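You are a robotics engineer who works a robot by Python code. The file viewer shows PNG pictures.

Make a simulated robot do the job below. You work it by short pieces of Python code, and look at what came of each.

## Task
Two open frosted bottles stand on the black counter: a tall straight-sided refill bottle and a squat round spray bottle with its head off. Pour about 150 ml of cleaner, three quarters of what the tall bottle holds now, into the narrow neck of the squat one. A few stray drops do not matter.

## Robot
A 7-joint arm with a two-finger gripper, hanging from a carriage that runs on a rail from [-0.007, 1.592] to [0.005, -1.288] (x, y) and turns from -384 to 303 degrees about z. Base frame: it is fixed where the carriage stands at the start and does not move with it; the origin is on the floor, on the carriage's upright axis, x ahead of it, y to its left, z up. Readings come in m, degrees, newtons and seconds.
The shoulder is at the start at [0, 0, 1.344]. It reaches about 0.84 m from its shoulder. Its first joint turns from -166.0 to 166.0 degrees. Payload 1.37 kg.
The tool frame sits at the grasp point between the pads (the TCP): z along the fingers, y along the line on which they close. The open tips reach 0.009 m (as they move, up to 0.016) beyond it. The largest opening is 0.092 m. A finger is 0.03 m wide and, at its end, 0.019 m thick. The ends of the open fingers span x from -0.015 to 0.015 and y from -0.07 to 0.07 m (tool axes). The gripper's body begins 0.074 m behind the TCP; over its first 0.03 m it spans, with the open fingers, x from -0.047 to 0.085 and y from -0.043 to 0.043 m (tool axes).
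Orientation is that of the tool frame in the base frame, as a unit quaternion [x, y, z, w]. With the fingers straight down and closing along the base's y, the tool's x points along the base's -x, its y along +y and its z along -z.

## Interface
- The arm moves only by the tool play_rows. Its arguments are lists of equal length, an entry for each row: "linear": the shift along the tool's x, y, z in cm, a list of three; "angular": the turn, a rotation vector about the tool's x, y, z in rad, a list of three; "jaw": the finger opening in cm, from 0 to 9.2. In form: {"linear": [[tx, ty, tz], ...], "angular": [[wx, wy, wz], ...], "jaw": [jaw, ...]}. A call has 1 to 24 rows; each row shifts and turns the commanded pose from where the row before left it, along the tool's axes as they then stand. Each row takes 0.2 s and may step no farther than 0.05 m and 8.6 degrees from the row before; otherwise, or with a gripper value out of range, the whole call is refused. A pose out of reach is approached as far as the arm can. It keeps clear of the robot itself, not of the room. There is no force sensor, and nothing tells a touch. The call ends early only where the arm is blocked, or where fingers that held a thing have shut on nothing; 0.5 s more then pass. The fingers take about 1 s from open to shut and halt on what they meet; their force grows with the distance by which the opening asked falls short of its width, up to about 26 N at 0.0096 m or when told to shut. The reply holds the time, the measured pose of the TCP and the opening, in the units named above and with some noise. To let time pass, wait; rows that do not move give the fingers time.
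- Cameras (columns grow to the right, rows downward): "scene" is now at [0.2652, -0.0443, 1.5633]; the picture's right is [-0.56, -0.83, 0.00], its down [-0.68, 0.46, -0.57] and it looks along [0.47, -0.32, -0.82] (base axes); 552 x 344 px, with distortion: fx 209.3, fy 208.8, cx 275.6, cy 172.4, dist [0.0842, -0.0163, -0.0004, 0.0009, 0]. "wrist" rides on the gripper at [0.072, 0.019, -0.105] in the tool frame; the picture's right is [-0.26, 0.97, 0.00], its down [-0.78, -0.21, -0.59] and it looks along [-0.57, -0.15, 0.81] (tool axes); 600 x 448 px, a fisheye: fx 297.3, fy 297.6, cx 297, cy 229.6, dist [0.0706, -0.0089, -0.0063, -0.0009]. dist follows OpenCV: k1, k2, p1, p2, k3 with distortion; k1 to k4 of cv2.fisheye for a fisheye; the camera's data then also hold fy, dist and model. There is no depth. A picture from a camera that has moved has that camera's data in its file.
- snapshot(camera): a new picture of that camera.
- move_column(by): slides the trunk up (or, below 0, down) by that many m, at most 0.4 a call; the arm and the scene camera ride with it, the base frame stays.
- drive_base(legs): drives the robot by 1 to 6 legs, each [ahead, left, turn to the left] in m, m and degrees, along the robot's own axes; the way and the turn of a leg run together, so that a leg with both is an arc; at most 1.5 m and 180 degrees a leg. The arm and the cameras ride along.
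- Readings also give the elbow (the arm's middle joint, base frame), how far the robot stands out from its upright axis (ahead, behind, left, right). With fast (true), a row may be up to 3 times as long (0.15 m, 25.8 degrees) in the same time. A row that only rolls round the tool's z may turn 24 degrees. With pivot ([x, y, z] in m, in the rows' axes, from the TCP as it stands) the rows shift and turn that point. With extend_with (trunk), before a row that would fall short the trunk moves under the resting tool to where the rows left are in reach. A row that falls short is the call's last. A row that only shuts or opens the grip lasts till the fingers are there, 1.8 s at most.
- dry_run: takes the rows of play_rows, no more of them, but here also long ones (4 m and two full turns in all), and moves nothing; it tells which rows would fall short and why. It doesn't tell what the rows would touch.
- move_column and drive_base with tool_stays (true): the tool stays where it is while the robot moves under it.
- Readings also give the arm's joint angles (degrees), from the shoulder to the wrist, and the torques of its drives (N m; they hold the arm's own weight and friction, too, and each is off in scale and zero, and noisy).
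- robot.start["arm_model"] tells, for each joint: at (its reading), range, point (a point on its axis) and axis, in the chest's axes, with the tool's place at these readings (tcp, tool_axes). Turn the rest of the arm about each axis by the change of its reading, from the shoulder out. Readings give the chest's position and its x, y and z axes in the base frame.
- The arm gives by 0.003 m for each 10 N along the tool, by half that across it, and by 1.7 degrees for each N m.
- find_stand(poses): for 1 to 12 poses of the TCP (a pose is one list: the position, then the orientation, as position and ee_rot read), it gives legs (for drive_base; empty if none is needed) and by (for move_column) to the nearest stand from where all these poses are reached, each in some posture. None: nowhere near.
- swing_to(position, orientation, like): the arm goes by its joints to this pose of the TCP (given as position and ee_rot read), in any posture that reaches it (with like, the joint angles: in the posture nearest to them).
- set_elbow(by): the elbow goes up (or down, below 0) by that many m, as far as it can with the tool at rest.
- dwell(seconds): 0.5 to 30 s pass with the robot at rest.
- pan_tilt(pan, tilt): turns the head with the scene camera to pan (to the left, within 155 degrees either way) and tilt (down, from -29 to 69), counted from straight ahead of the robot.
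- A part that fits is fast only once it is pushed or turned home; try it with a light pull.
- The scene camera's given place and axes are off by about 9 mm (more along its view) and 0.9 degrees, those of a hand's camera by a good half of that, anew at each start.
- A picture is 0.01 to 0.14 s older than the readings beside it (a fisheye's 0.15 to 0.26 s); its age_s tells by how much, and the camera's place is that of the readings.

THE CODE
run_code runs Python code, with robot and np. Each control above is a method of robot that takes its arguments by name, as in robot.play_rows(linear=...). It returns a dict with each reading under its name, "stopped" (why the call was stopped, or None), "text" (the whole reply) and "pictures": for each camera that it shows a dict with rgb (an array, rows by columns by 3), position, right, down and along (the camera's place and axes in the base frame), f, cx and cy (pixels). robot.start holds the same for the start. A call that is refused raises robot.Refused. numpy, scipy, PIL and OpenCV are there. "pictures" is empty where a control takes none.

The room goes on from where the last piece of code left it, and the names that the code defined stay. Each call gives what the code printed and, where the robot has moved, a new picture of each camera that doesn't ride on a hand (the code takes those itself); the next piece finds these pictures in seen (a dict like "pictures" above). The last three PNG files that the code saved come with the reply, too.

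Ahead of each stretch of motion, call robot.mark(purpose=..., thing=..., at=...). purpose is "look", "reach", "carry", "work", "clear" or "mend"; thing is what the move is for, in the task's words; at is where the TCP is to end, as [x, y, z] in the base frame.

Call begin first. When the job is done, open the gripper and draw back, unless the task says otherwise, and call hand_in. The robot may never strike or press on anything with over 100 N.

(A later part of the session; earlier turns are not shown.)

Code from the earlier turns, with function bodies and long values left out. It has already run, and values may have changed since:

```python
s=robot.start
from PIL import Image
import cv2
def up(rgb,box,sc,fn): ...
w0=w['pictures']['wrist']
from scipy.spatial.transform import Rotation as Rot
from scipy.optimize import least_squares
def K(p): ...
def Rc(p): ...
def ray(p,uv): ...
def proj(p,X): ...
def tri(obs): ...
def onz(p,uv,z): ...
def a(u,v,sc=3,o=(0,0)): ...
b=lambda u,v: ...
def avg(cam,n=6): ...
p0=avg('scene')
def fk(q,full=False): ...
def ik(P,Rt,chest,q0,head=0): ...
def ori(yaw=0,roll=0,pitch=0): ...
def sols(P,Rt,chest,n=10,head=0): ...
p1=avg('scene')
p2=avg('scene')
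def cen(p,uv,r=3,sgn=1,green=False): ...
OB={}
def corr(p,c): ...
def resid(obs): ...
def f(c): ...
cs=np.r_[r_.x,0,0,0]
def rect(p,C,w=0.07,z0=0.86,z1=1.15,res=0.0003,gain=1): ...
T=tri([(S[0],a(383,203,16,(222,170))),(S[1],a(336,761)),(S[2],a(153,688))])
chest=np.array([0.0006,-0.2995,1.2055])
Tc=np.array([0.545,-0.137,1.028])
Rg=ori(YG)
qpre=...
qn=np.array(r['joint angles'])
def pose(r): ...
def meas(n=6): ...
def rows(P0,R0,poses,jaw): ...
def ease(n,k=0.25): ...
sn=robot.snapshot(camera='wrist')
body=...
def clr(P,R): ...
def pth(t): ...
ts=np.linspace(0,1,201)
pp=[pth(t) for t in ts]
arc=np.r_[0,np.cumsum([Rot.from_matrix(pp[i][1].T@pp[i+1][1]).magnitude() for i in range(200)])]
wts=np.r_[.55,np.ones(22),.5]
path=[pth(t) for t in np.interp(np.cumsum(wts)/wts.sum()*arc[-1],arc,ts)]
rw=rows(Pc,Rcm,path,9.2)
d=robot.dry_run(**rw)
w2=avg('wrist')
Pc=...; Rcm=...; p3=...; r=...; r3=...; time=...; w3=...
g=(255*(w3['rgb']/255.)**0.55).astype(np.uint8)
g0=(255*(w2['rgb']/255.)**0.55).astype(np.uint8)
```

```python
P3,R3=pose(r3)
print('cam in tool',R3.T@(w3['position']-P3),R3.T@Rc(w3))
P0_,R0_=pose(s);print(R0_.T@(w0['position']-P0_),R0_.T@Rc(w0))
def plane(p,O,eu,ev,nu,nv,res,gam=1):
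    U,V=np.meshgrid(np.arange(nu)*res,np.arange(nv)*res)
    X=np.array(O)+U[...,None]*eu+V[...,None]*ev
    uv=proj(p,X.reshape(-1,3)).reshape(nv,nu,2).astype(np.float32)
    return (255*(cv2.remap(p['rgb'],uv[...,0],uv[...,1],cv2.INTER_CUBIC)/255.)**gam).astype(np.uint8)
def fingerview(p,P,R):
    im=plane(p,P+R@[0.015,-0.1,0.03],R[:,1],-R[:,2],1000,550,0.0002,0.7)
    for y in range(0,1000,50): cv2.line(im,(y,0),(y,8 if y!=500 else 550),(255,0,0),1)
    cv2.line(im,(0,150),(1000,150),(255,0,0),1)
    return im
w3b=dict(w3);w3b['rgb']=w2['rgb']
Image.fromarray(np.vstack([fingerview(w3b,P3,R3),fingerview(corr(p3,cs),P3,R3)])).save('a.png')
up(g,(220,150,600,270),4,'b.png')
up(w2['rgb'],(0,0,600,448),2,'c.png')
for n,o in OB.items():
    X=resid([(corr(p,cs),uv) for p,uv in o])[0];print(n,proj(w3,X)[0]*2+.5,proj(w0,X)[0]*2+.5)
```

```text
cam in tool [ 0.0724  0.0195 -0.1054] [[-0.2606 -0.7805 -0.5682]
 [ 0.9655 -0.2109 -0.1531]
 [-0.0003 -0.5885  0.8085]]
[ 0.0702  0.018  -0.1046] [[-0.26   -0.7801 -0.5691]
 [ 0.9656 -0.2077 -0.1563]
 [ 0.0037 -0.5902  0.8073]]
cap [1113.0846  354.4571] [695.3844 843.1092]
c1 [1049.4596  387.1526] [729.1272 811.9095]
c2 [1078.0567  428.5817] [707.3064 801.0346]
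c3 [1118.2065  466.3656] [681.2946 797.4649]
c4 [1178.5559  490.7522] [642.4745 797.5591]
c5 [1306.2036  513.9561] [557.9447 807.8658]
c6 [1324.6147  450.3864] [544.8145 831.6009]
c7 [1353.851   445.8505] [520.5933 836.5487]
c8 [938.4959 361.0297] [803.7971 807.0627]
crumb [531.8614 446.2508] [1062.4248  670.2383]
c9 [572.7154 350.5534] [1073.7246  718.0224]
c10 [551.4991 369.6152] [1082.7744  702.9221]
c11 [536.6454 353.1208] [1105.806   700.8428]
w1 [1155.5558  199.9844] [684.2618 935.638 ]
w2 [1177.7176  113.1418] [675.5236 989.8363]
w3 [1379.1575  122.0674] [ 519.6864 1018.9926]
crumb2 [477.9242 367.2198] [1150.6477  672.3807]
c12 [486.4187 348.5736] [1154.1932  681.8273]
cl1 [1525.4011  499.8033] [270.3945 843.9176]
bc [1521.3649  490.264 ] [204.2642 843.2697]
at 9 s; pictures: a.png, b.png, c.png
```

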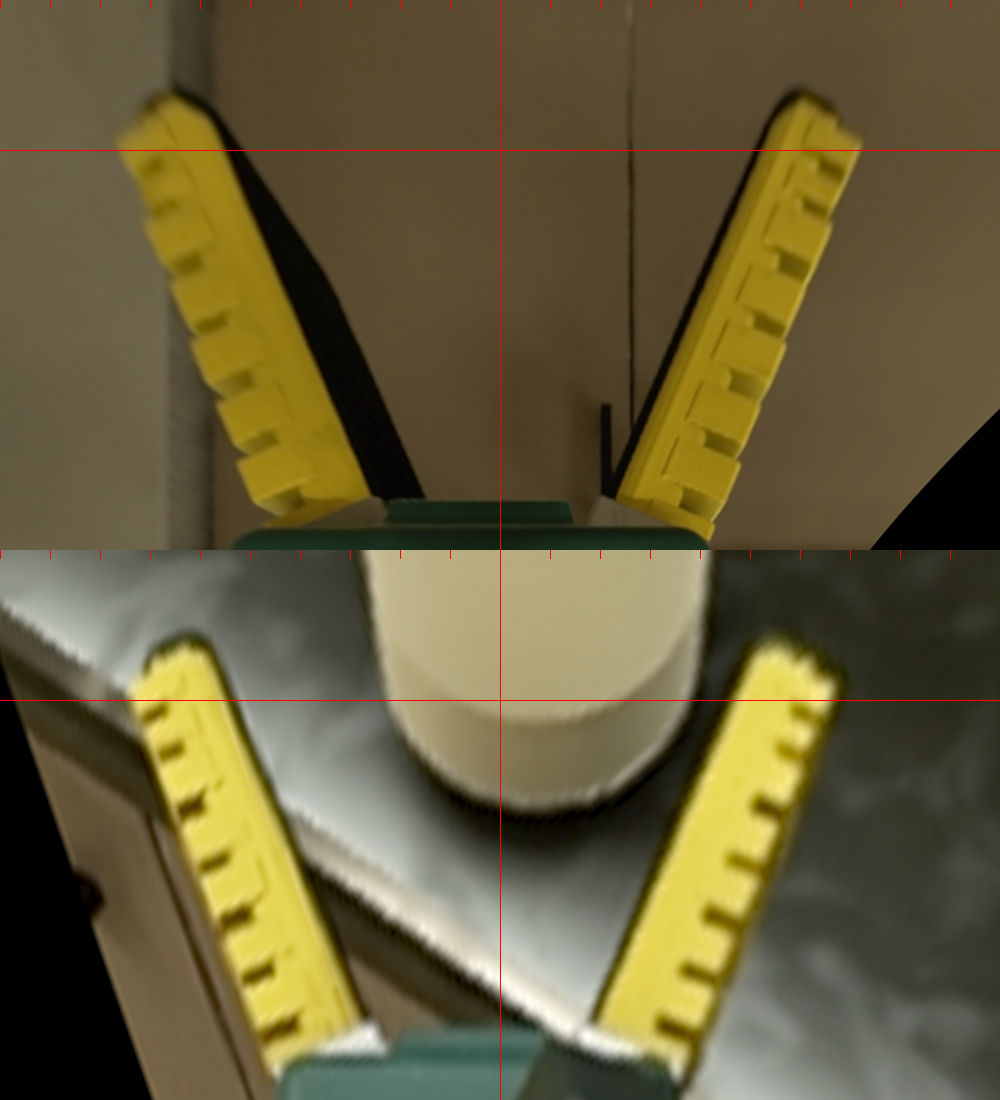

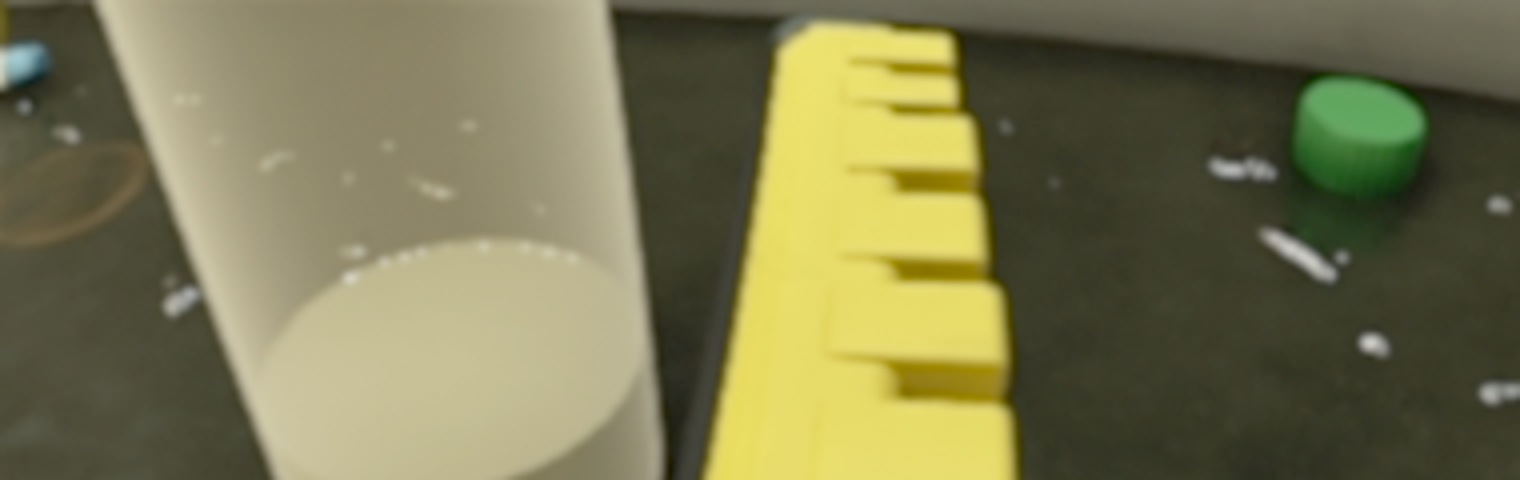

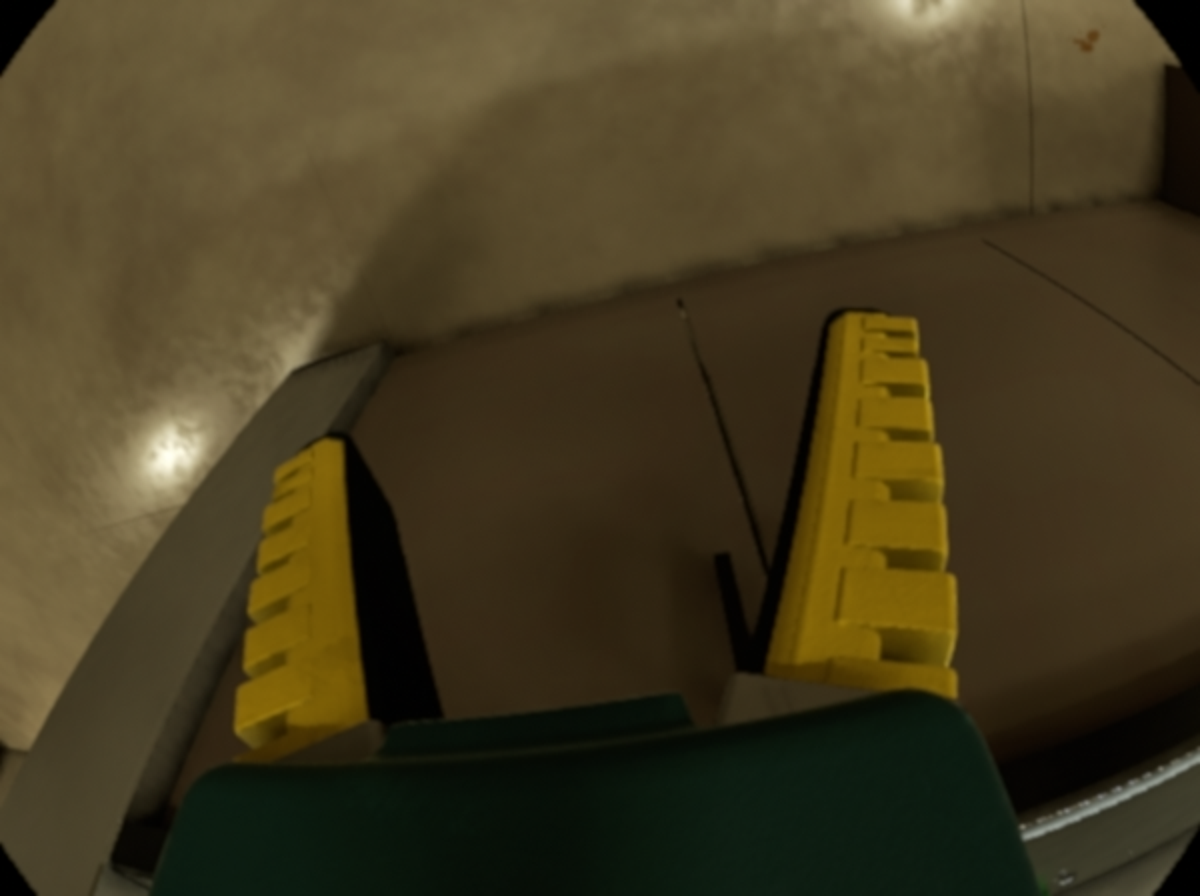

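```python
from scipy.ndimage import map_coordinates, gaussian_filter1d
V={'p0':p0,'p1':p1,'p2':p2,'p3':p3,'w0':w0,'w3':w3}
def nameof(p): return [k for k,v in V.items() if v is p][0]
O={n:[(nameof(p),uv) for p,uv in o] for n,o in OB.items()}
bb=lambda u,v:a(u,v,4,(220,150))
for n,uv in {'cap':bb(1362,112),'c1':bb(1240,168),'c2':bb(1303,256),'c3':bb(1374,345),'c4':bb(1500,392),'c8':bb(1006,127),'crumb':bb(180,300),'c9':bb(215,140),'c11':bb(188,99),'crumb2':bb(67,133),'c12':bb(24,106),'w1':a(1162,205,2),'w2':a(1185,114,2)}.items():
    if n!='c9':O[n].append(('w3',uv))
for n,uv in {'crumb':a(1052,672,2),'crumb2':a(1145,679,2),'c12':a(1150,689,2),'c11':a(1100,709,2),'c10':a(1075,708,2)}.items(): O[n].append(('w0',uv))
def fpt(p,u,v): return proj(p,P3+R3@[0.015,-0.1+u*0.0002,0.03-v*0.0002])[0]
s3=corr(p3,cs)
FO=[] # view,uv,index,side,P,R
for i,(wl,wr,sl,sr) in enumerate([((118,143),(862,143),(127,142),(840,136)),((369,496),(617,496),(358,472),(595,472)),((215,403),(760,403),(222,388),(728,388)),((170,281),(812,282),(178,275),(781,274))]):
    if i<2:
        FO+=[('w3',fpt(w3,*wl),i,-1),('w3',fpt(w3,*wr),i,1),('p3',fpt(s3,*sl),i,-1),('p3',fpt(s3,*sr),i,1)]
def edge_uv(p,X0,X1,n=61):
    uv=proj(p,np.linspace(X0,X1,n));g=map_coordinates((p['rgb'].astype(float).mean(2)),[uv[:,1],uv[:,0]],order=3)
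    d=np.abs(gaussian_filter1d(g,2,order=1));i=np.argmax(d[3:-3])+3;return uv[i]
def sides(p,C,R,zs,w=0.005):
    d=np.r_[np.array(C[:2])-p['position'][:2],0];d/=np.linalg.norm(d);rt=np.array([d[1],-d[0],0])
    return np.array([edge_uv(p,np.r_[C[:2],z]+sg*(R-w)*rt,np.r_[C[:2],z]+sg*(R+w)*rt) for z in zs for sg in(-1,1)])
SE={k:sides(corr(V[k],cs),T[0],0.043,np.linspace(.93,1.02,10)) for k in('p0','p1','p2')}
SE['w3']=sides(w3,(0.5475,-0.140),0.0455,np.linspace(.91,1.0,10))
def cyl_r(p,uv,C):
    d=ray(p,uv)[:,:2];d/=np.linalg.norm(d,axis=1)[:,None];e=np.array(C[:2])-p['position'][:2];return np.abs(d[:,0]*e[1]-d[:,1]*e[0])
def views(x):
    out={}
    for i,(k,p) in enumerate(V.items()):
        out[k]=corr(p,(x[0:6] if k[0]=='p' else x[6:12])+x[22+6*i:28+6*i])
    return out
def fba(x):
    W=views(x);rs=[x[0:3]/0.012,x[3:6]/0.008,x[6:9]/0.007,x[9:12]/0.004,(x[22:].reshape(-1,6)/np.r_[[.0015]*3,[.0007]*3]).ravel()]
    for n,o in O.items():
        sg=np.repeat([.35 if k[0]=='p' else .7 for k,_ in o],2)*(2 if n in('c1','c2','c11','bc','cap') else 1)
        rs.append(resid([(W[k],uv) for k,uv in o])[1]/sg)
    fp=x[12:18].reshape(2,3)
    for k,uv,i,sd in FO: rs.append((proj(W[k],P3+R3@(fp[i]*[1,sd,1]))[0]-uv)/(.6 if k[0]=='p' else 1))
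    rs.append([(fp[0,0]-.015)/.0007,(fp[0,1]-.070)/.0007,(fp[1,0]-.0145)/.001,x[21]/.001])
    for k,uv in SE.items(): rs.append((cyl_r(W[k],uv,x[18:20])-x[20]-x[21]*np.linalg.norm(W[k]['position']-[.545,-.137,.97]))/.0008)
    return np.concatenate(rs)
x0=np.r_[cs,np.zeros(6),.015,.07,0,.015,.024,-.066,.545,-.138,.0425,0,np.zeros(6*len(V))]
sol=least_squares(fba,x0,x_scale=.003,loss='soft_l1');xb=sol.x
print('cs',np.degrees(xb[:3]),xb[3:6],'cw',np.degrees(xb[6:9]),xb[9:12],'\nfing',xb[12:18],'bottle',xb[18:22],np.std(sol.fun))
print('sd',np.sqrt(np.diag(np.linalg.inv(sol.jac.T@sol.jac)))[:22])
W=views(xb)
for n,o in O.items(): print(n,*[np.round(z,4 if j==0 else 1) for j,z in enumerate(resid([(W[k],uv) for k,uv in o]))])
print('bottle in tool',R3.T@(np.r_[xb[18:20],P3[2]]-P3))
Image.fromarray(rect(W['w3'],xb[18:20],w=0.06,z0=.84,z1=1.13,res=0.0002)).save('c.png')
w3b=dict(W['w3']);w3b['rgb']=w2['rgb']
Image.fromarray(np.vstack([fingerview(w3b,P3,R3),fingerview(W['p3'],P3,R3)])).save('a.png')
```

```text
cs [ 0.5991 -0.6899 -0.1846] [ 0.0103 -0.003   0.0002] cw [ 0.3711  0.4508 -0.1956] [0.0008 0.0026 0.0011] 
fing [ 0.0152  0.0707 -0.0042  0.0145  0.0237 -0.071 ] bottle [ 0.5428 -0.1457  0.0431 -0.0001] 1.1764195857470747
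sd [0.0033 0.0031 0.0036 0.0035 0.0027 0.0022 0.0042 0.0026 0.0028 0.0008 0.002  0.0023 0.0007 0.0007 0.0028 0.0008 0.0004 0.0027 0.0022 0.0015 0.0004 0.0005]
cap [ 0.7374 -0.3445  0.9183] [ 0.  -0.2  0.   0.1 -0.1 -0.  -0.1  0.3]
c1 [ 0.7283 -0.3085  0.8978] [ 0.4 -0.4  0.3 -0.2 -0.6  0.1 -1.2  1. ]
c2 [ 0.6882 -0.3254  0.8975] [ 0.4 -0.2 -0.  -0.1 -0.1 -0.2 -1.7  0.6]
c3 [ 0.6519 -0.3442  0.9008] [-0.1  0.1  0.  -0.1 -0.   0.1  0.3 -0.2]
c4 [ 0.6424 -0.3765  0.9009] [ 0.  -0.  -0.2  0.2  0.3 -0.2 -0.3 -0.1]
c5 [ 0.6437 -0.4527  0.9017] [ 0.   0.1 -0.2  0.1  0.2 -0.2]
c6 [ 0.7039 -0.4854  0.9015] [-0.  -0.1 -0.   0.   0.   0. ]
c7 [ 0.719  -0.5163  0.8999] [ 0.   0.1  0.  -0.1 -0.1 -0.1]
c8 [ 0.7295 -0.2371  0.9022] [ 0.1  0.2 -0.1 -0.2 -0.1  0.   0.2  0. ]
crumb [ 0.5822 -0.0175  0.9006] [-0.2  0.2  0.5 -0.2  0.2 -0.3 -0.3  0.2  0.2  0.3]
c9 [0.7044 0.0421 0.9001] [ 0.  -0.   0.  -0.1 -0.   0.1]
c10 [0.673  0.0401 0.9005] [-0.1 -0.1  0.2  0.1 -0.1 -0.   0.  -0. ]
c11 [0.7013 0.0817 0.8995] [ 0.2 -0.6 -0.  -0.1 -0.5  0.  -1.2  0.8 -0.3 -0.2]
w1 [ 0.798  -0.3701  0.9941] [-0.2  0.1  0.2  0.   0.1  0.   0.  -0.4]
w2 [ 0.799  -0.3819  1.05  ] [-0.  -0.1 -0.   0.1  0.   0.   0.1  0.1]
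w3 [ 0.801  -0.5381  1.0765] [ 0.  -0.1  0.1 -0.1 -0.2  0.2]
crumb2 [0.6667 0.122  0.9017] [ 0.  -0.2  0.  -0.1 -0.7  0.  -0.2 -0.3]
c12 [0.6872 0.143  0.9098] [ 0.9  1.6 -2.   3.7  8.5 -3.6  3.   0.3]
cl1 [ 0.7313 -0.8493  0.9121] [-0.1 -0.2 -0.   0.2  0.2  0.1]
bc [ 0.7972 -1.0418  0.9028] [ 0.   0.3 -0.1 -0.2  0.1 -0.1]
bottle in tool [-0.      0.0094  0.0944]
at 9 s; pictures: c.png, a.png
```

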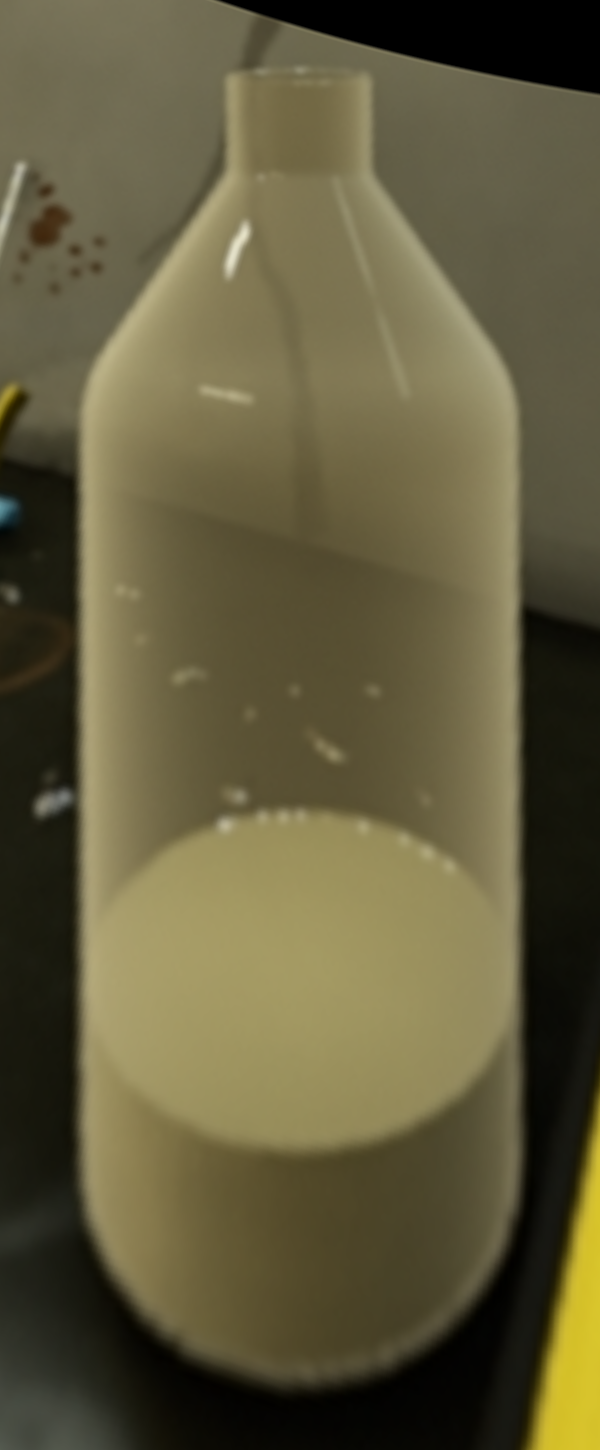

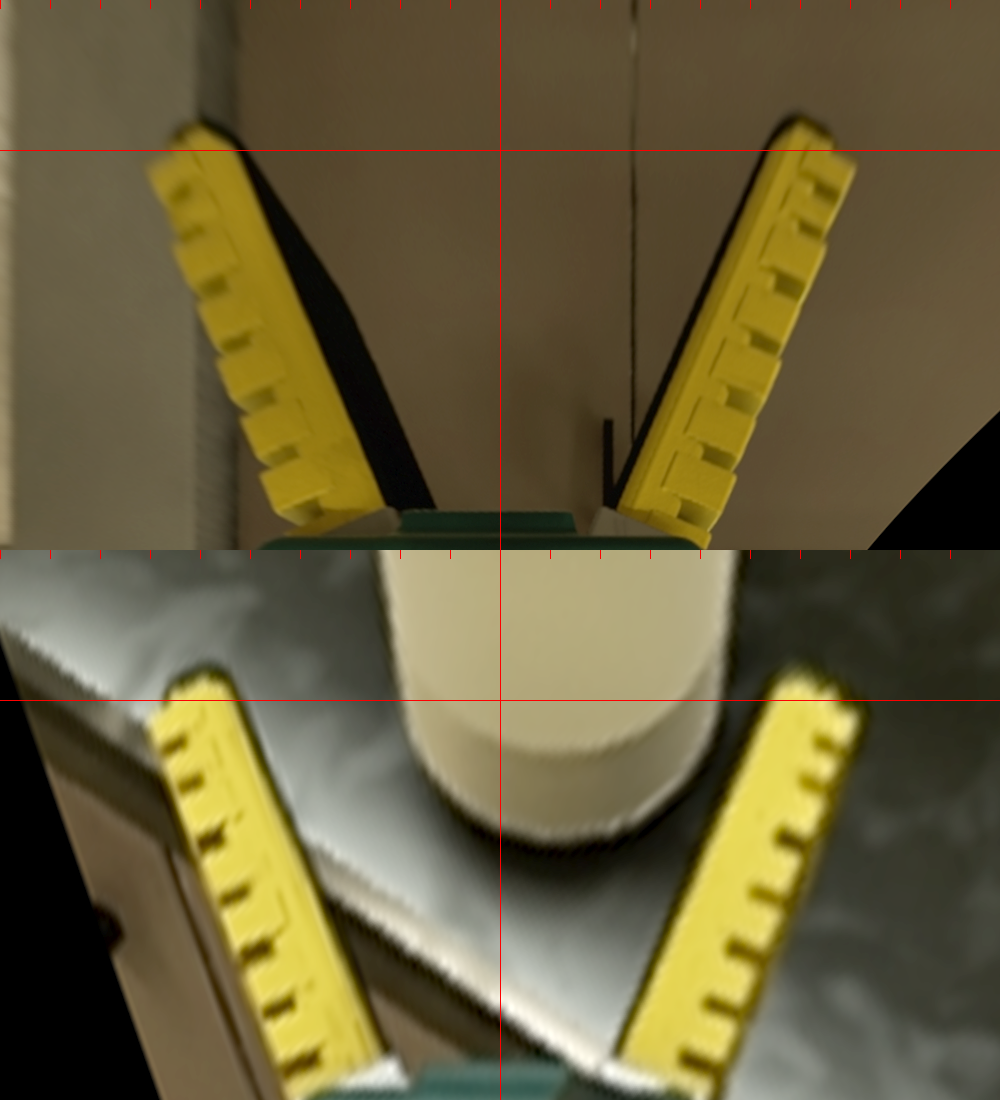

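```python
O.pop('c12')
_f=fba
def fba2(x): return np.r_[_f(x),(x[14]+.0022)/.0007]
sol=least_squares(fba2,xb,x_scale=.003,loss='soft_l1');xb=sol.x;W=views(xb)
print('cs',np.degrees(xb[:3]),xb[3:6],'cw',np.degrees(xb[6:9]),xb[9:12],'\nfing',xb[12:18],'bottle',xb[18:22],np.std(sol.fun))
TB=xb[18:20].copy()
dt=R3.T@(np.r_[TB,1.029]-P3);print(dt)
assert abs(dt[1]-.009)<.003 and abs(dt[2]-.096)<.004
G=np.r_[TB,1.029]-0.002*Rg[:,2]
robot.mark(purpose='reach',thing='tall refill bottle',at=G.tolist())
d_=Rg.T@(G-P3)
path=[(P3+Rg@(d_*[min(1,2*t),min(1,2*t),t]),Rg) for t in ease(9,0.35)]
r=robot.play_rows(**rows(P3,Rg,path,9.2));print(r['text'],G)
time.sleep(.3);w4=avg('wrist',3);p4=avg('scene',3);r4=r
cs=xb[:6];cw=xb[6:12]
P4,R4=pose(r4)
def circ(im,y,z,R,c=(0,255,255)): cv2.circle(im,(int(round((y+.1)/.0002)),int(round((.03-z)/.0002))),int(R/.0002),c,1);return im
bt=R4.T@(np.r_[TB,1.029]-P4);print(bt)
Image.fromarray(np.vstack([circ(fingerview(corr(w4,cw),P4,R4),bt[1],bt[2],.043),circ(fingerview(corr(p4,cs),P4,R4),bt[1],bt[2],.043)])).save('a.png')
up(w4['rgb'],(0,0,600,448),2,'b.png')
```

```text
cs [ 0.6512 -0.5976 -0.1179] [ 0.0076 -0.0025  0.0005] cw [ 0.2221  0.4318 -0.1785] [0.0009 0.0013 0.0023] 
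fing [ 0.0151  0.0708 -0.0024  0.0144  0.0238 -0.0691] bottle [ 0.5447 -0.1442  0.0433 -0.0004] 0.3829055577038119
[0.0024 0.0093 0.0967]
time: 11.4
position: [0.546, -0.1459, 1.0286]
ee_rot: [0.673, 0.215, 0.675, -0.212]
width: 0.0916
joint angles: [-10.4, -28.8, 74.4, 68.4, 48.6, -33.7, 136.5]
joint torques: [-0.44, 7.78, 14.53, 8.26, -0.03, 1.07, 0.1]
elbow: [0.0617, -0.2857, 0.9832]
joints allow a turn about the tool's z of: [40.0, -320.0]
trunk travel left (down, up): [-0.243, 0.417]
robot x, y, heading: [0.0017, -0.2985, -0.2]
stands out: [0.589, 0.15, 0.214, 0.138]
chest position: [0.0002, -0.2985, 1.2057]
chest axes: [[1.0, 0.0, 0.0001], [0.0, 1.0, 0.0001], [-0.0001, -0.0001, 1.0]]
head pan, tilt: [-34.2, 55.5] [ 0.5431 -0.1454  1.029 ]
[ 0.0004 -0.0021 -0.0001]
at 11 s; pictures: scene, a.png, b.png
```

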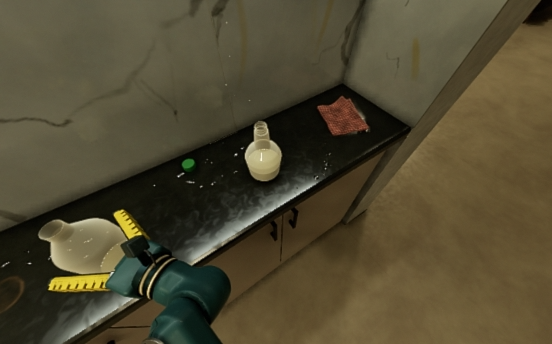

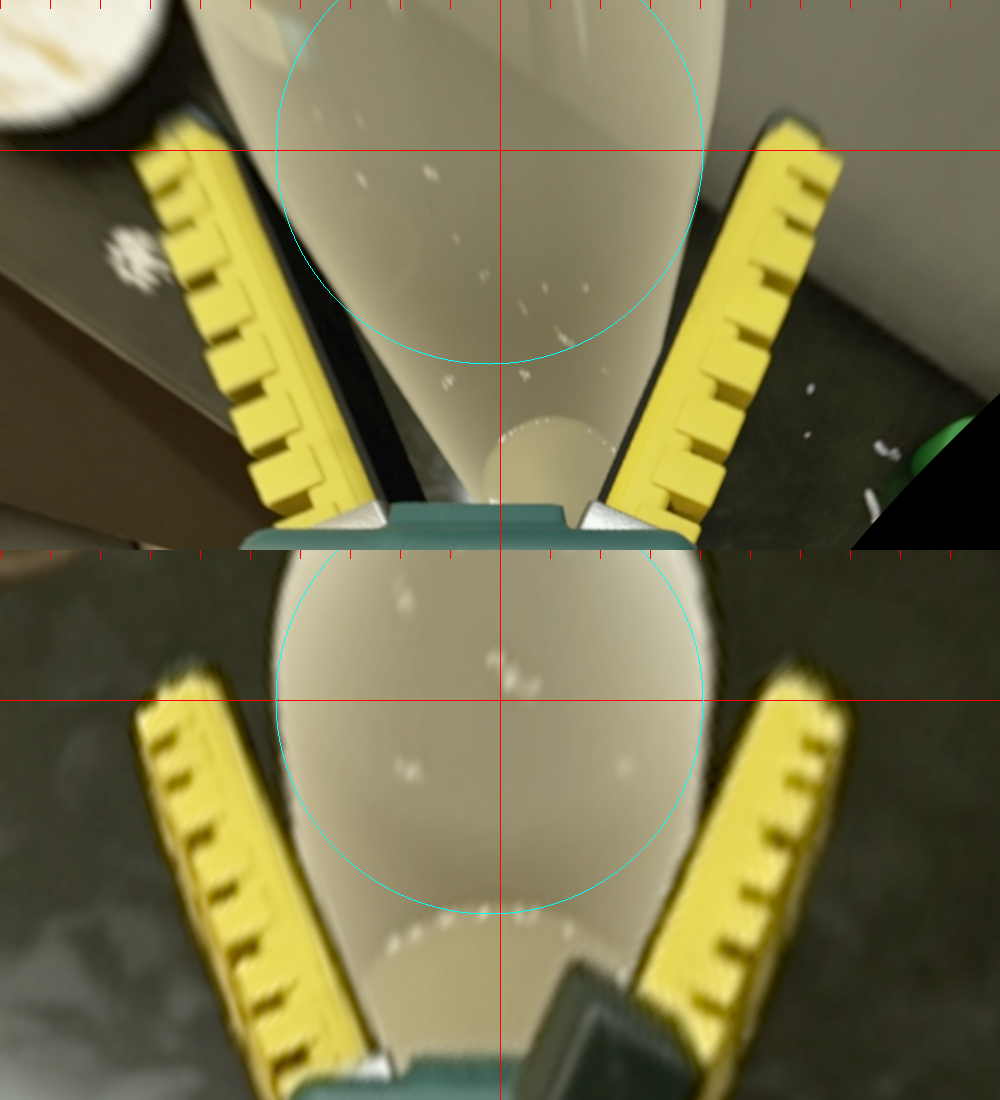

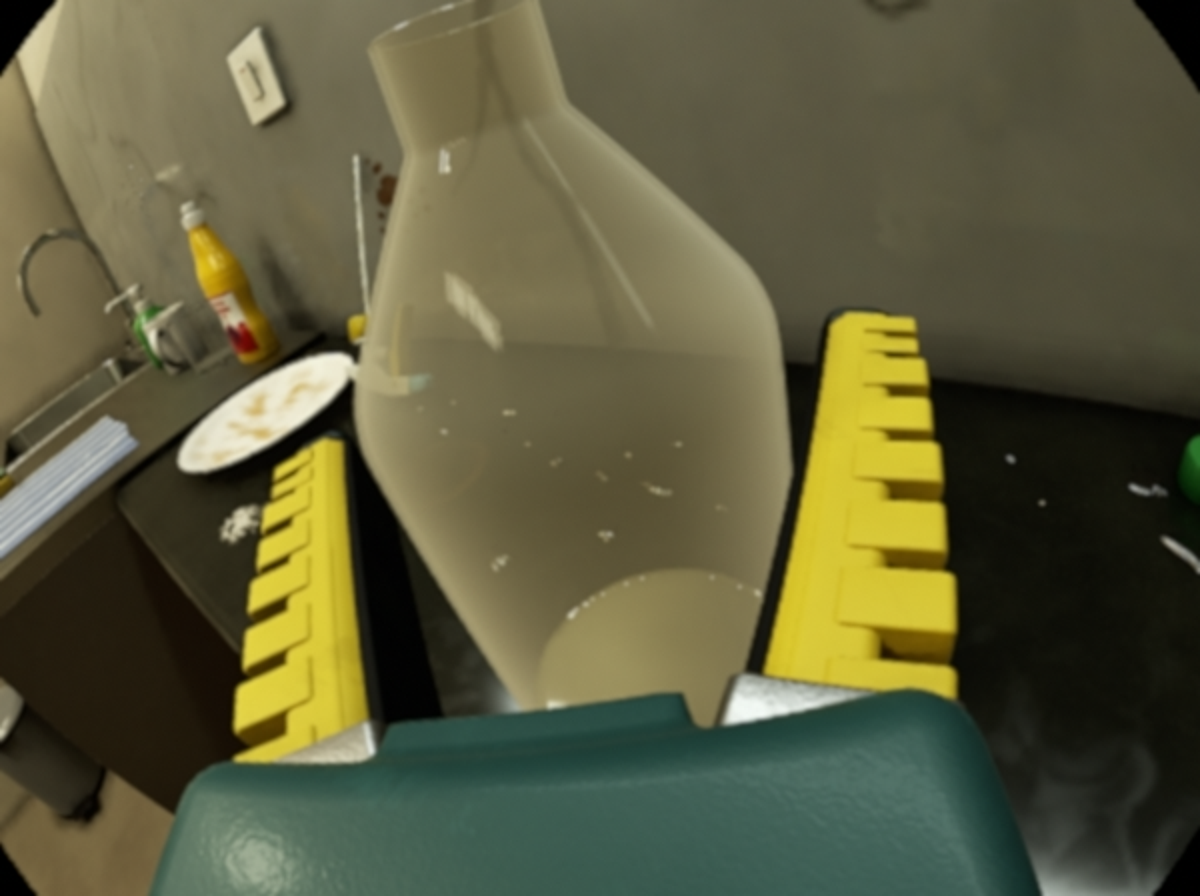

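```python
print(R4.T@(w4['position']-P4), w4['position']-w3['position'], G-P3)
r=robot.play_rows(linear=[[0,0,0]],angular=[[0,0,0]],jaw=[6.8]);print(r['text'])
time.sleep(.3);w5=avg('wrist',3);p5=avg('scene',3);r5=r
P5,R5=pose(r5);print(R5.T@(w5['position']-P5),w5['position']-w4['position'])
up(w5['rgb'],(0,0,600,448),2,'b.png')
```

```text
[ 0.0719  0.017  -0.1056] [0.0841 0.0483 0.0014] [0.0829 0.0468 0.0024]
time: 12.2
position: [0.5461, -0.1459, 1.0286]
ee_rot: [0.674, 0.213, 0.675, -0.211]
width: 0.0843
joint angles: [-10.4, -28.8, 74.5, 68.3, 48.5, -33.7, 136.6]
joint torques: [-0.43, 7.92, 14.59, 8.19, -0.06, 0.9, 0.07]
elbow: [0.0617, -0.2857, 0.9832]
joints allow a turn about the tool's z of: [40.0, -320.0]
trunk travel left (down, up): [-0.243, 0.417]
robot x, y, heading: [0.0017, -0.2985, -0.2]
stands out: [0.586, 0.15, 0.207, 0.138]
chest position: [0.0003, -0.2986, 1.2057]
chest axes: [[1.0, 0.0, 0.0001], [0.0, 1.0, 0.0], [-0.0001, 0.0, 1.0]]
head pan, tilt: [-34.2, 55.5]
[ 0.0719  0.0174 -0.1055] [0.0002 0.     0.0001]
at 12 s; pictures: scene, b.png
```

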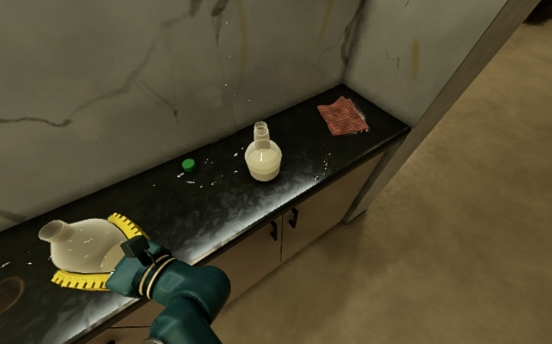

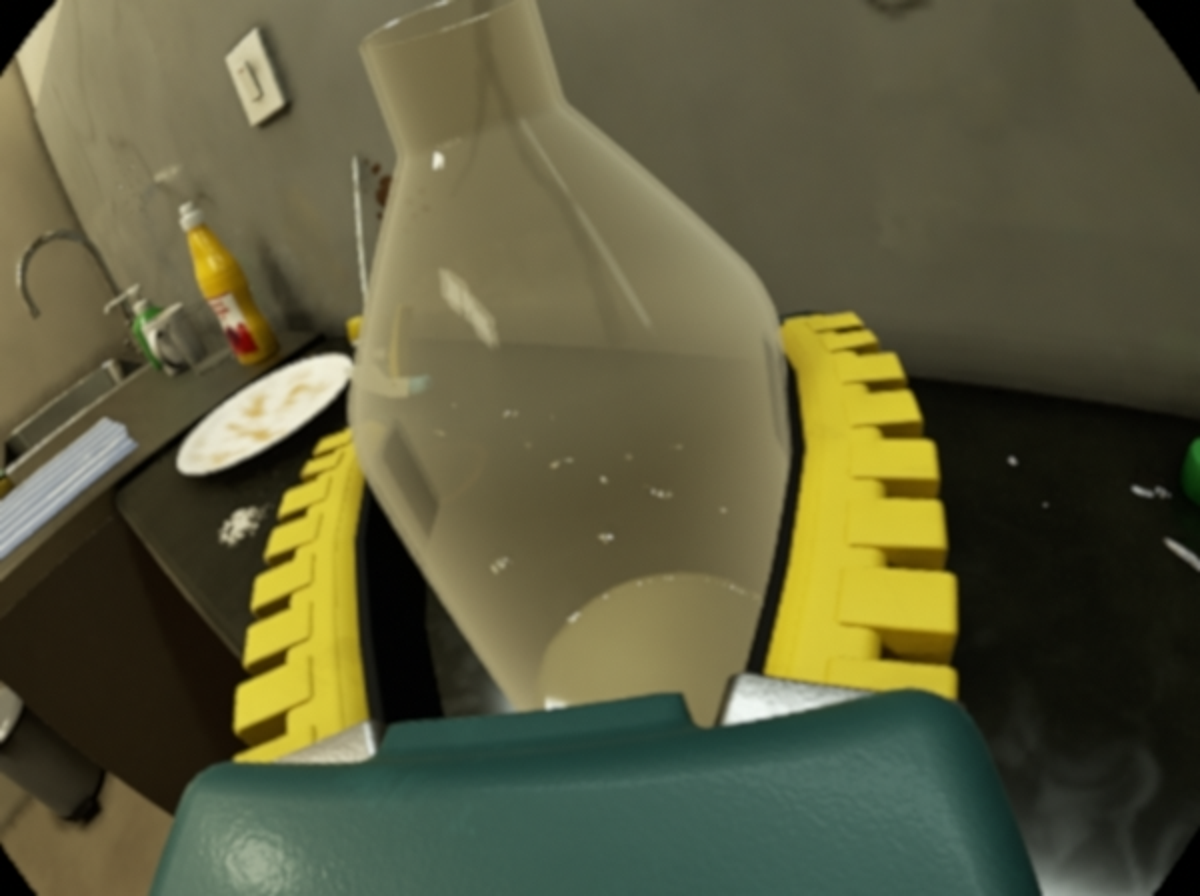

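```python
from scipy.interpolate import PchipInterpolator, CubicSpline
S=[corr(p,cs) for p in (p0,p1,p2)]
Q=tri([(S[0],a(598,192,16,(302,110))),(S[1],a(790,488)),(S[2],a(781,376))])[0];print(Q)
def spline(keys,n,k=.2):
    keys=np.array(keys,float);dd=np.r_[0,np.cumsum(np.linalg.norm(np.diff(keys,axis=0)*[1,1,1,.002,.002],axis=1))]
    return [(v[:3],ori(v[3],v[4])) for v in PchipInterpolator(dd/dd[-1],keys)(ease(n,k))]
Pc,Rcm=G.copy(),Rg
def go(path,jaw=6.8,dry=False,show=False):
    global Pc,Rcm,r
    rw=rows(Pc,Rcm,path,jaw)
    if dry:
        t=robot.dry_run(**rw)['text'];assert 'every row' in t,t
    r=robot.play_rows(**rw);Pc,Rcm=path[-1]
    Pm,Rm=pose(r)
    print('t',r['time'],'stopped',r['stopped'],'pos',Pm,'err',(Pm-Pc)*1000,np.degrees(Rot.from_matrix(Rm@Rcm.T).as_rotvec()).round(2),'w',r['width'],'q',r['joint angles'])
    if show or r['stopped']: print(r['text'])
    assert not r['stopped']
    return r
def shot(n=3,wait=.3):
    time.sleep(wait);return avg('wrist',n),avg('scene',n)
k1=[[*G,35,0],[G[0]-.001,G[1]-.002,1.06,35,0],[0.52,-0.21,1.10,30,0],[0.49,-0.33,1.12,19,0]]
k2=[k1[-1],[0.478,-0.45,1.125,10,0],[0.478,-0.55,1.125,4,0],[0.515,-0.64,1.125,0,0]]
pa=spline(k1,16,.3);pb=spline(k2,16,.25)
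print(robot.dry_run(**rows(Pc,Rcm,pa[1::2]+pb[1::2]+[(np.array([.6,-.635,1.11]),ori(0,-45)),(np.array([.6,-.615,1.11]),ori(0,-90)),(np.array([.6,-.6,1.15]),ori(0,-120))],6.8))['text'])
robot.mark(purpose='carry',thing='tall refill bottle',at=k2[-1][:3])
go(pa,dry=True)
w6,p6=shot();r6=r
up(w6['rgb'],(0,0,600,448),2,'a.png')
```

```text
[ 0.6003 -0.5282  1.0817]
every row is in reach
t 15.8 stopped None pos [ 0.4914 -0.3312  1.1206] err [ 1.4 -1.2  0.6] [0.05 0.17 0.3 ] w 0.0843 q [12.2, -44.5, 86.7, 86.9, 44.0, -48.7, 147.5]
at 16 s; pictures: scene, a.png
```

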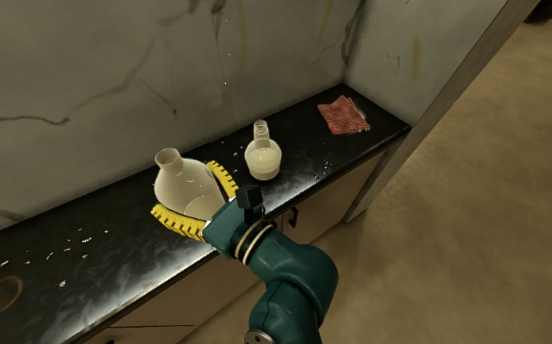

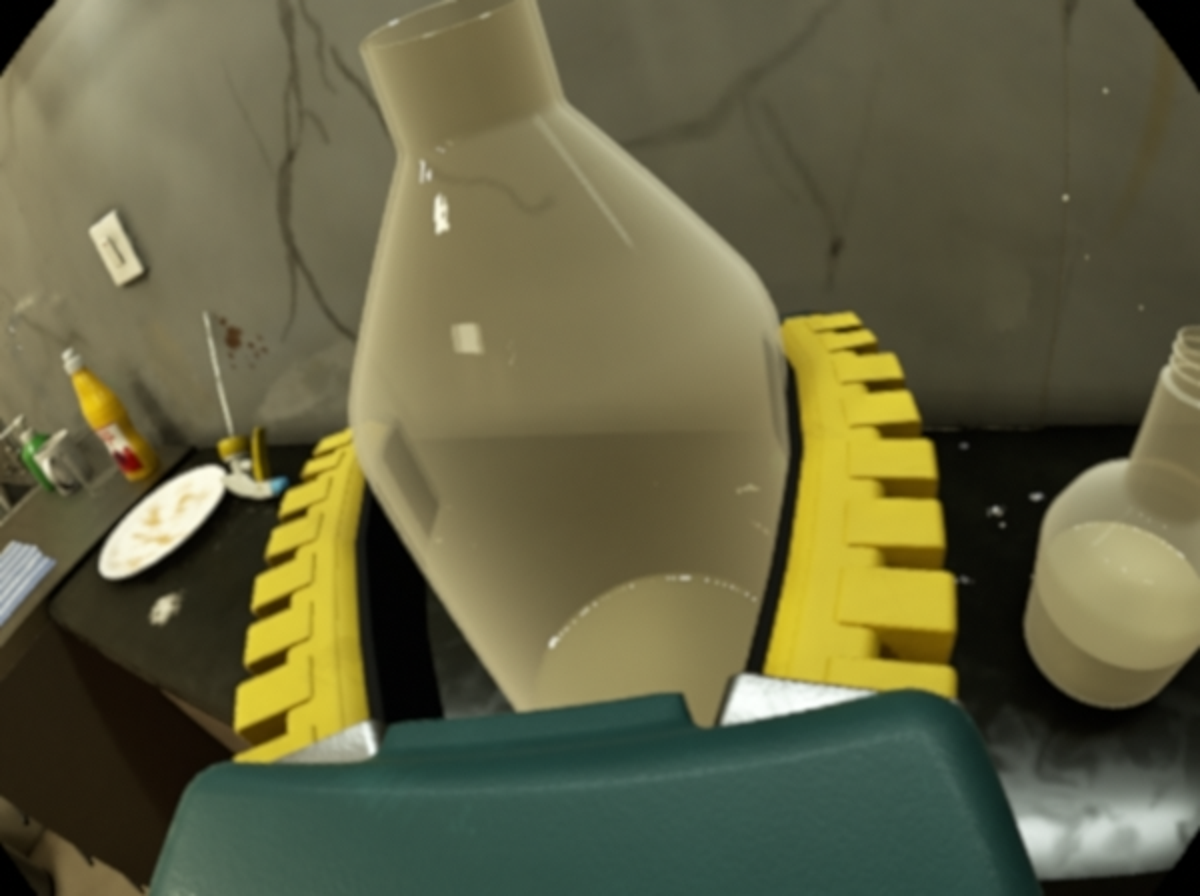

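```python
k2=[k1[-1],[0.482,-0.385,1.123,15,0]]
go(spline(k2,4,.4))
w7,p7=shot();r7=r
up(w7['rgb'],(0,0,600,448),2,'a.png')
Image.fromarray(np.hstack([rect(corr(w,cw),Q,w=0.06,z0=.85,z1=1.11,res=0.0002) for w in (w6,w7)])).save('b.png')
def topview(p,C,h=0.03,res=0.0001):
    n=int(2*h/res);im=plane(p,np.array(C)+[h,h,0],np.array([0,-1.,0]),np.array([-1.,0,0]),n,n,res)
    cv2.drawMarker(im,(n//2,n//2),(255,0,0),cv2.MARKER_CROSS,14,1);return im
Image.fromarray(np.hstack([topview(corr(w7,cw),Q),topview(corr(p2,cs),Q)])).save('c.png')
```

```text
t 17.0 stopped None pos [ 0.4832 -0.3863  1.1248] err [ 1.2 -1.3  1.8] [-0.08 -0.01  0.19] w 0.0843 q [20.9, -42.5, 86.0, 86.8, 48.3, -52.0, 145.2]
at 17 s; pictures: scene, a.png, b.png, c.png
```

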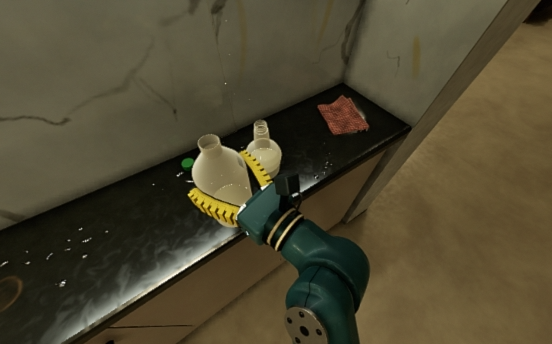

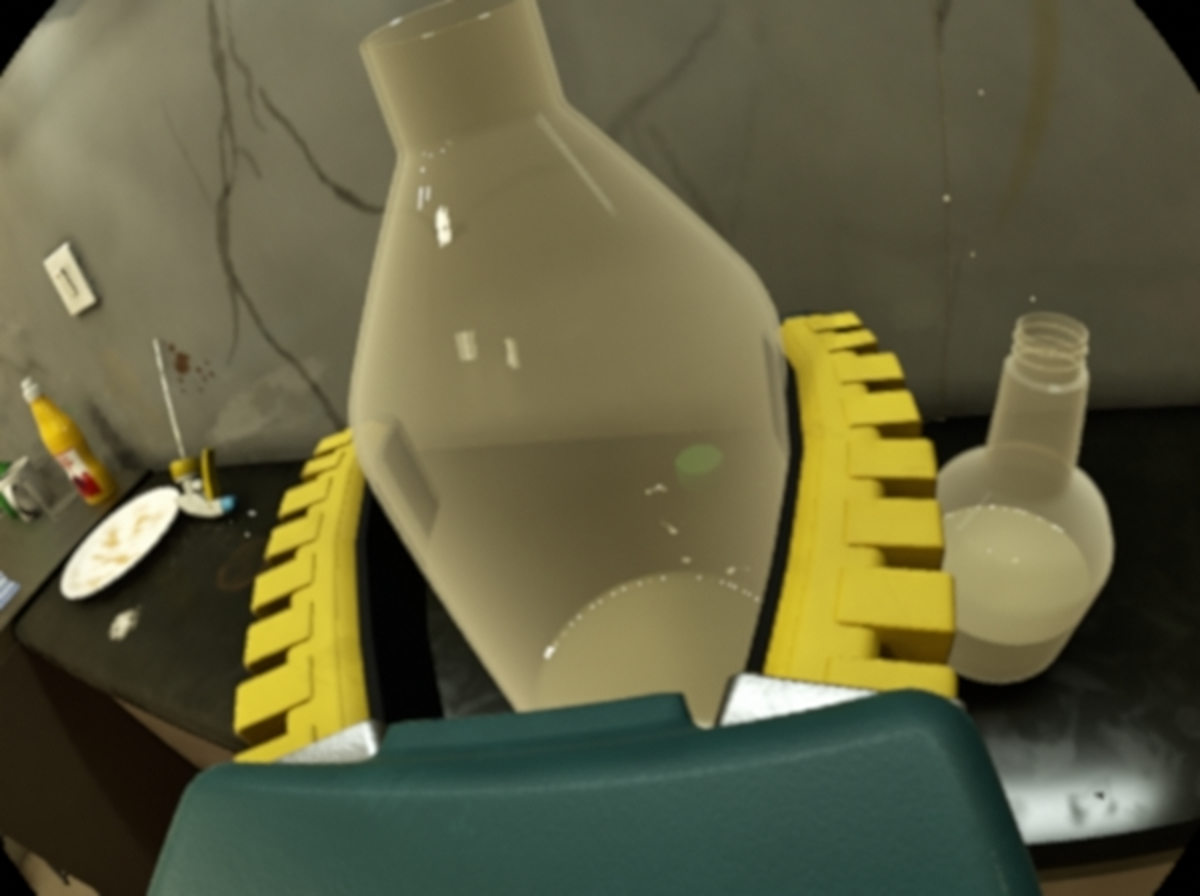

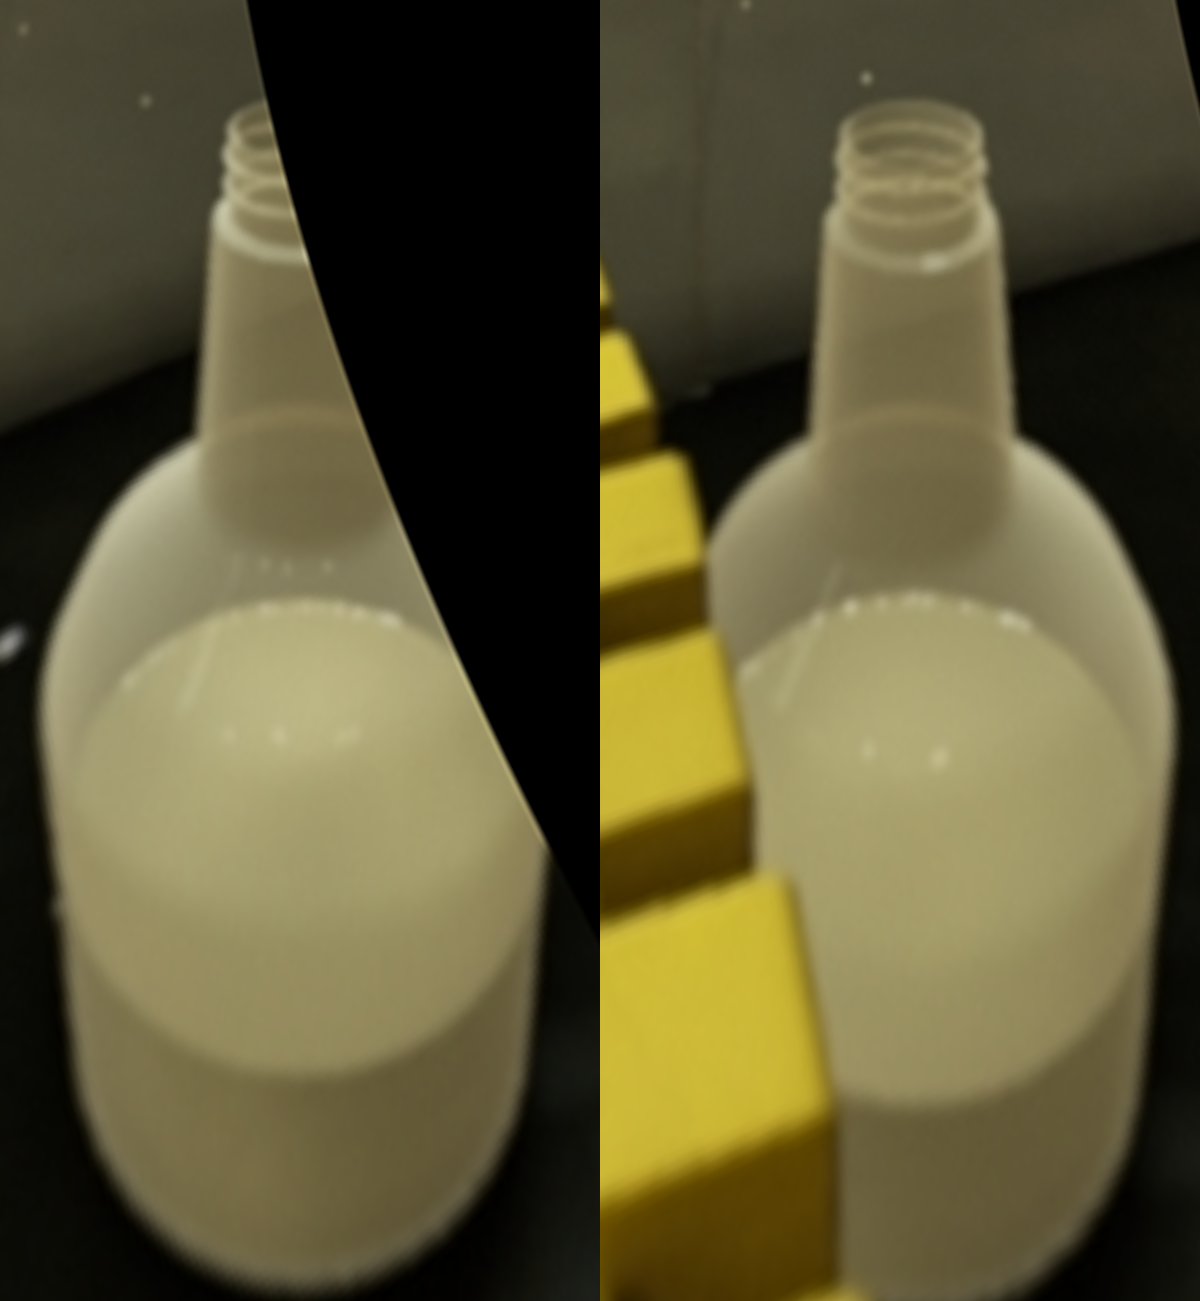

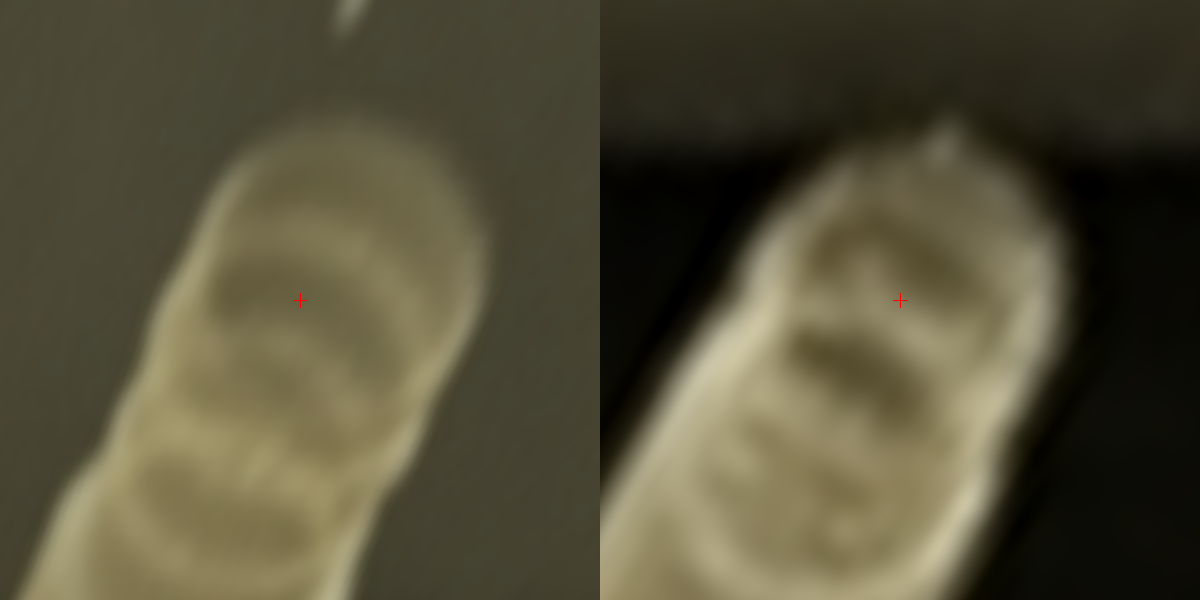

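```python
HM=0.2146
PH=np.array([0,.146,.151,.157,.195,HM]);PR=np.array([.043,.043,.0425,.0407,.0146,.0146])
def vol(tilt,lev,wall=.0013,floor=.004):
    # lev: level relative to the mouth centre (vertical)
    h=np.linspace(floor,HM,600);rr=np.interp(h,PH,PR)-wall;t=np.radians(tilt)
    d=np.clip((lev-(h-HM)*np.cos(t))/max(np.sin(t),1e-6)/rr,-1,1)
    return np.trapezoid(rr**2*(np.arccos(-d)+d*np.sqrt(1-d*d)),h)*1e6
for t in range(80,116,2):
    l=-.0133*np.sin(np.radians(t));print(t,round(vol(t,l)),round(vol(t,l+max(0,-.0196*np.cos(np.radians(t))))),round(vol(t,l+.003)),end=' | ')
Qe=np.array([0.600,-0.530,1.083])
RZ=np.array([.9,.97,1.0,1.013,1.02,1.066,1.068,1.083]);RR=np.array([.045,.053,.037,.022,.021,.0175,.015,.0145])
zz=np.linspace(.9,1.083,60);an=np.linspace(0,2*np.pi,36,endpoint=False)
def recv_pts(Q): return np.array([[Q[0]+np.interp(z,RZ,RR)*np.cos(t),Q[1]+np.interp(z,RZ,RR)*np.sin(t),z+Q[2]-1.083] for z in zz for t in an])
from scipy.spatial import cKDTree
held=np.array([[h-HM+.0856,np.interp(h,PH,PR)*np.cos(t),np.interp(h,PH,PR)*np.sin(t)] for h in np.linspace(0,HM,80) for t in an]+[[x,y,z] for x in(-.015,.015) for y in(-.068,.068) for z in(-.06,-.03,0,.012)])
def gap(P,R,Q=None): return cKDTree(recv_pts(Qe if Q is None else Q)).query(P+held@R.T)[0].min()
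k3=[[0.482,-0.385,1.123,15,0],[0.478,-0.47,1.128,9,0],[0.483,-0.56,1.132,3,-8],[0.535,-0.635,1.125,0,-35],[0.598,-0.625,1.103,0,-72]]
pc=spline(k3,24,.22)
print('\n',[round(float(gap(*x)),3) for x in pc])
robot.mark(purpose='carry',thing='tall refill bottle',at=k3[-1][:3])
assert min(gap(*x) for x in pc)>.022
go(pc,dry=True)
w8,p8=shot(wait=.8);r8=r
up(w8['rgb'],(0,0,600,448),2,'a.png');up(p8['rgb'],(220,50,400,200),7,'b.png')
```

```text
80 578 578 622 | 82 517 517 561 | 84 455 455 499 | 86 392 392 436 | 88 330 330 374 | 90 270 270 312 | 92 212 221 253 | 94 158 175 196 | 96 110 133 145 | 98 70 96 99 | 100 45 69 66 | 102 29 52 45 | 104 18 39 30 | 106 10 30 20 | 108 6 23 12 | 110 2 17 7 | 112 1 13 3 | 114 0 10 1 | 
 [0.092, 0.087, 0.08, 0.072, 0.062, 0.053, 0.046, 0.04, 0.036, 0.037, 0.04, 0.045, 0.054, 0.066, 0.068, 0.061, 0.052, 0.045, 0.04, 0.037, 0.038, 0.034, 0.029, 0.027]
t 22.2 stopped None pos [ 0.6001 -0.6239  1.1032] err [2.1 1.1 0.2] [0.24 0.05 0.07] w 0.0843 q [37.0, 17.1, 50.6, 53.4, 55.5, -47.0, 63.3]
at 22 s; pictures: scene, a.png, b.png
```

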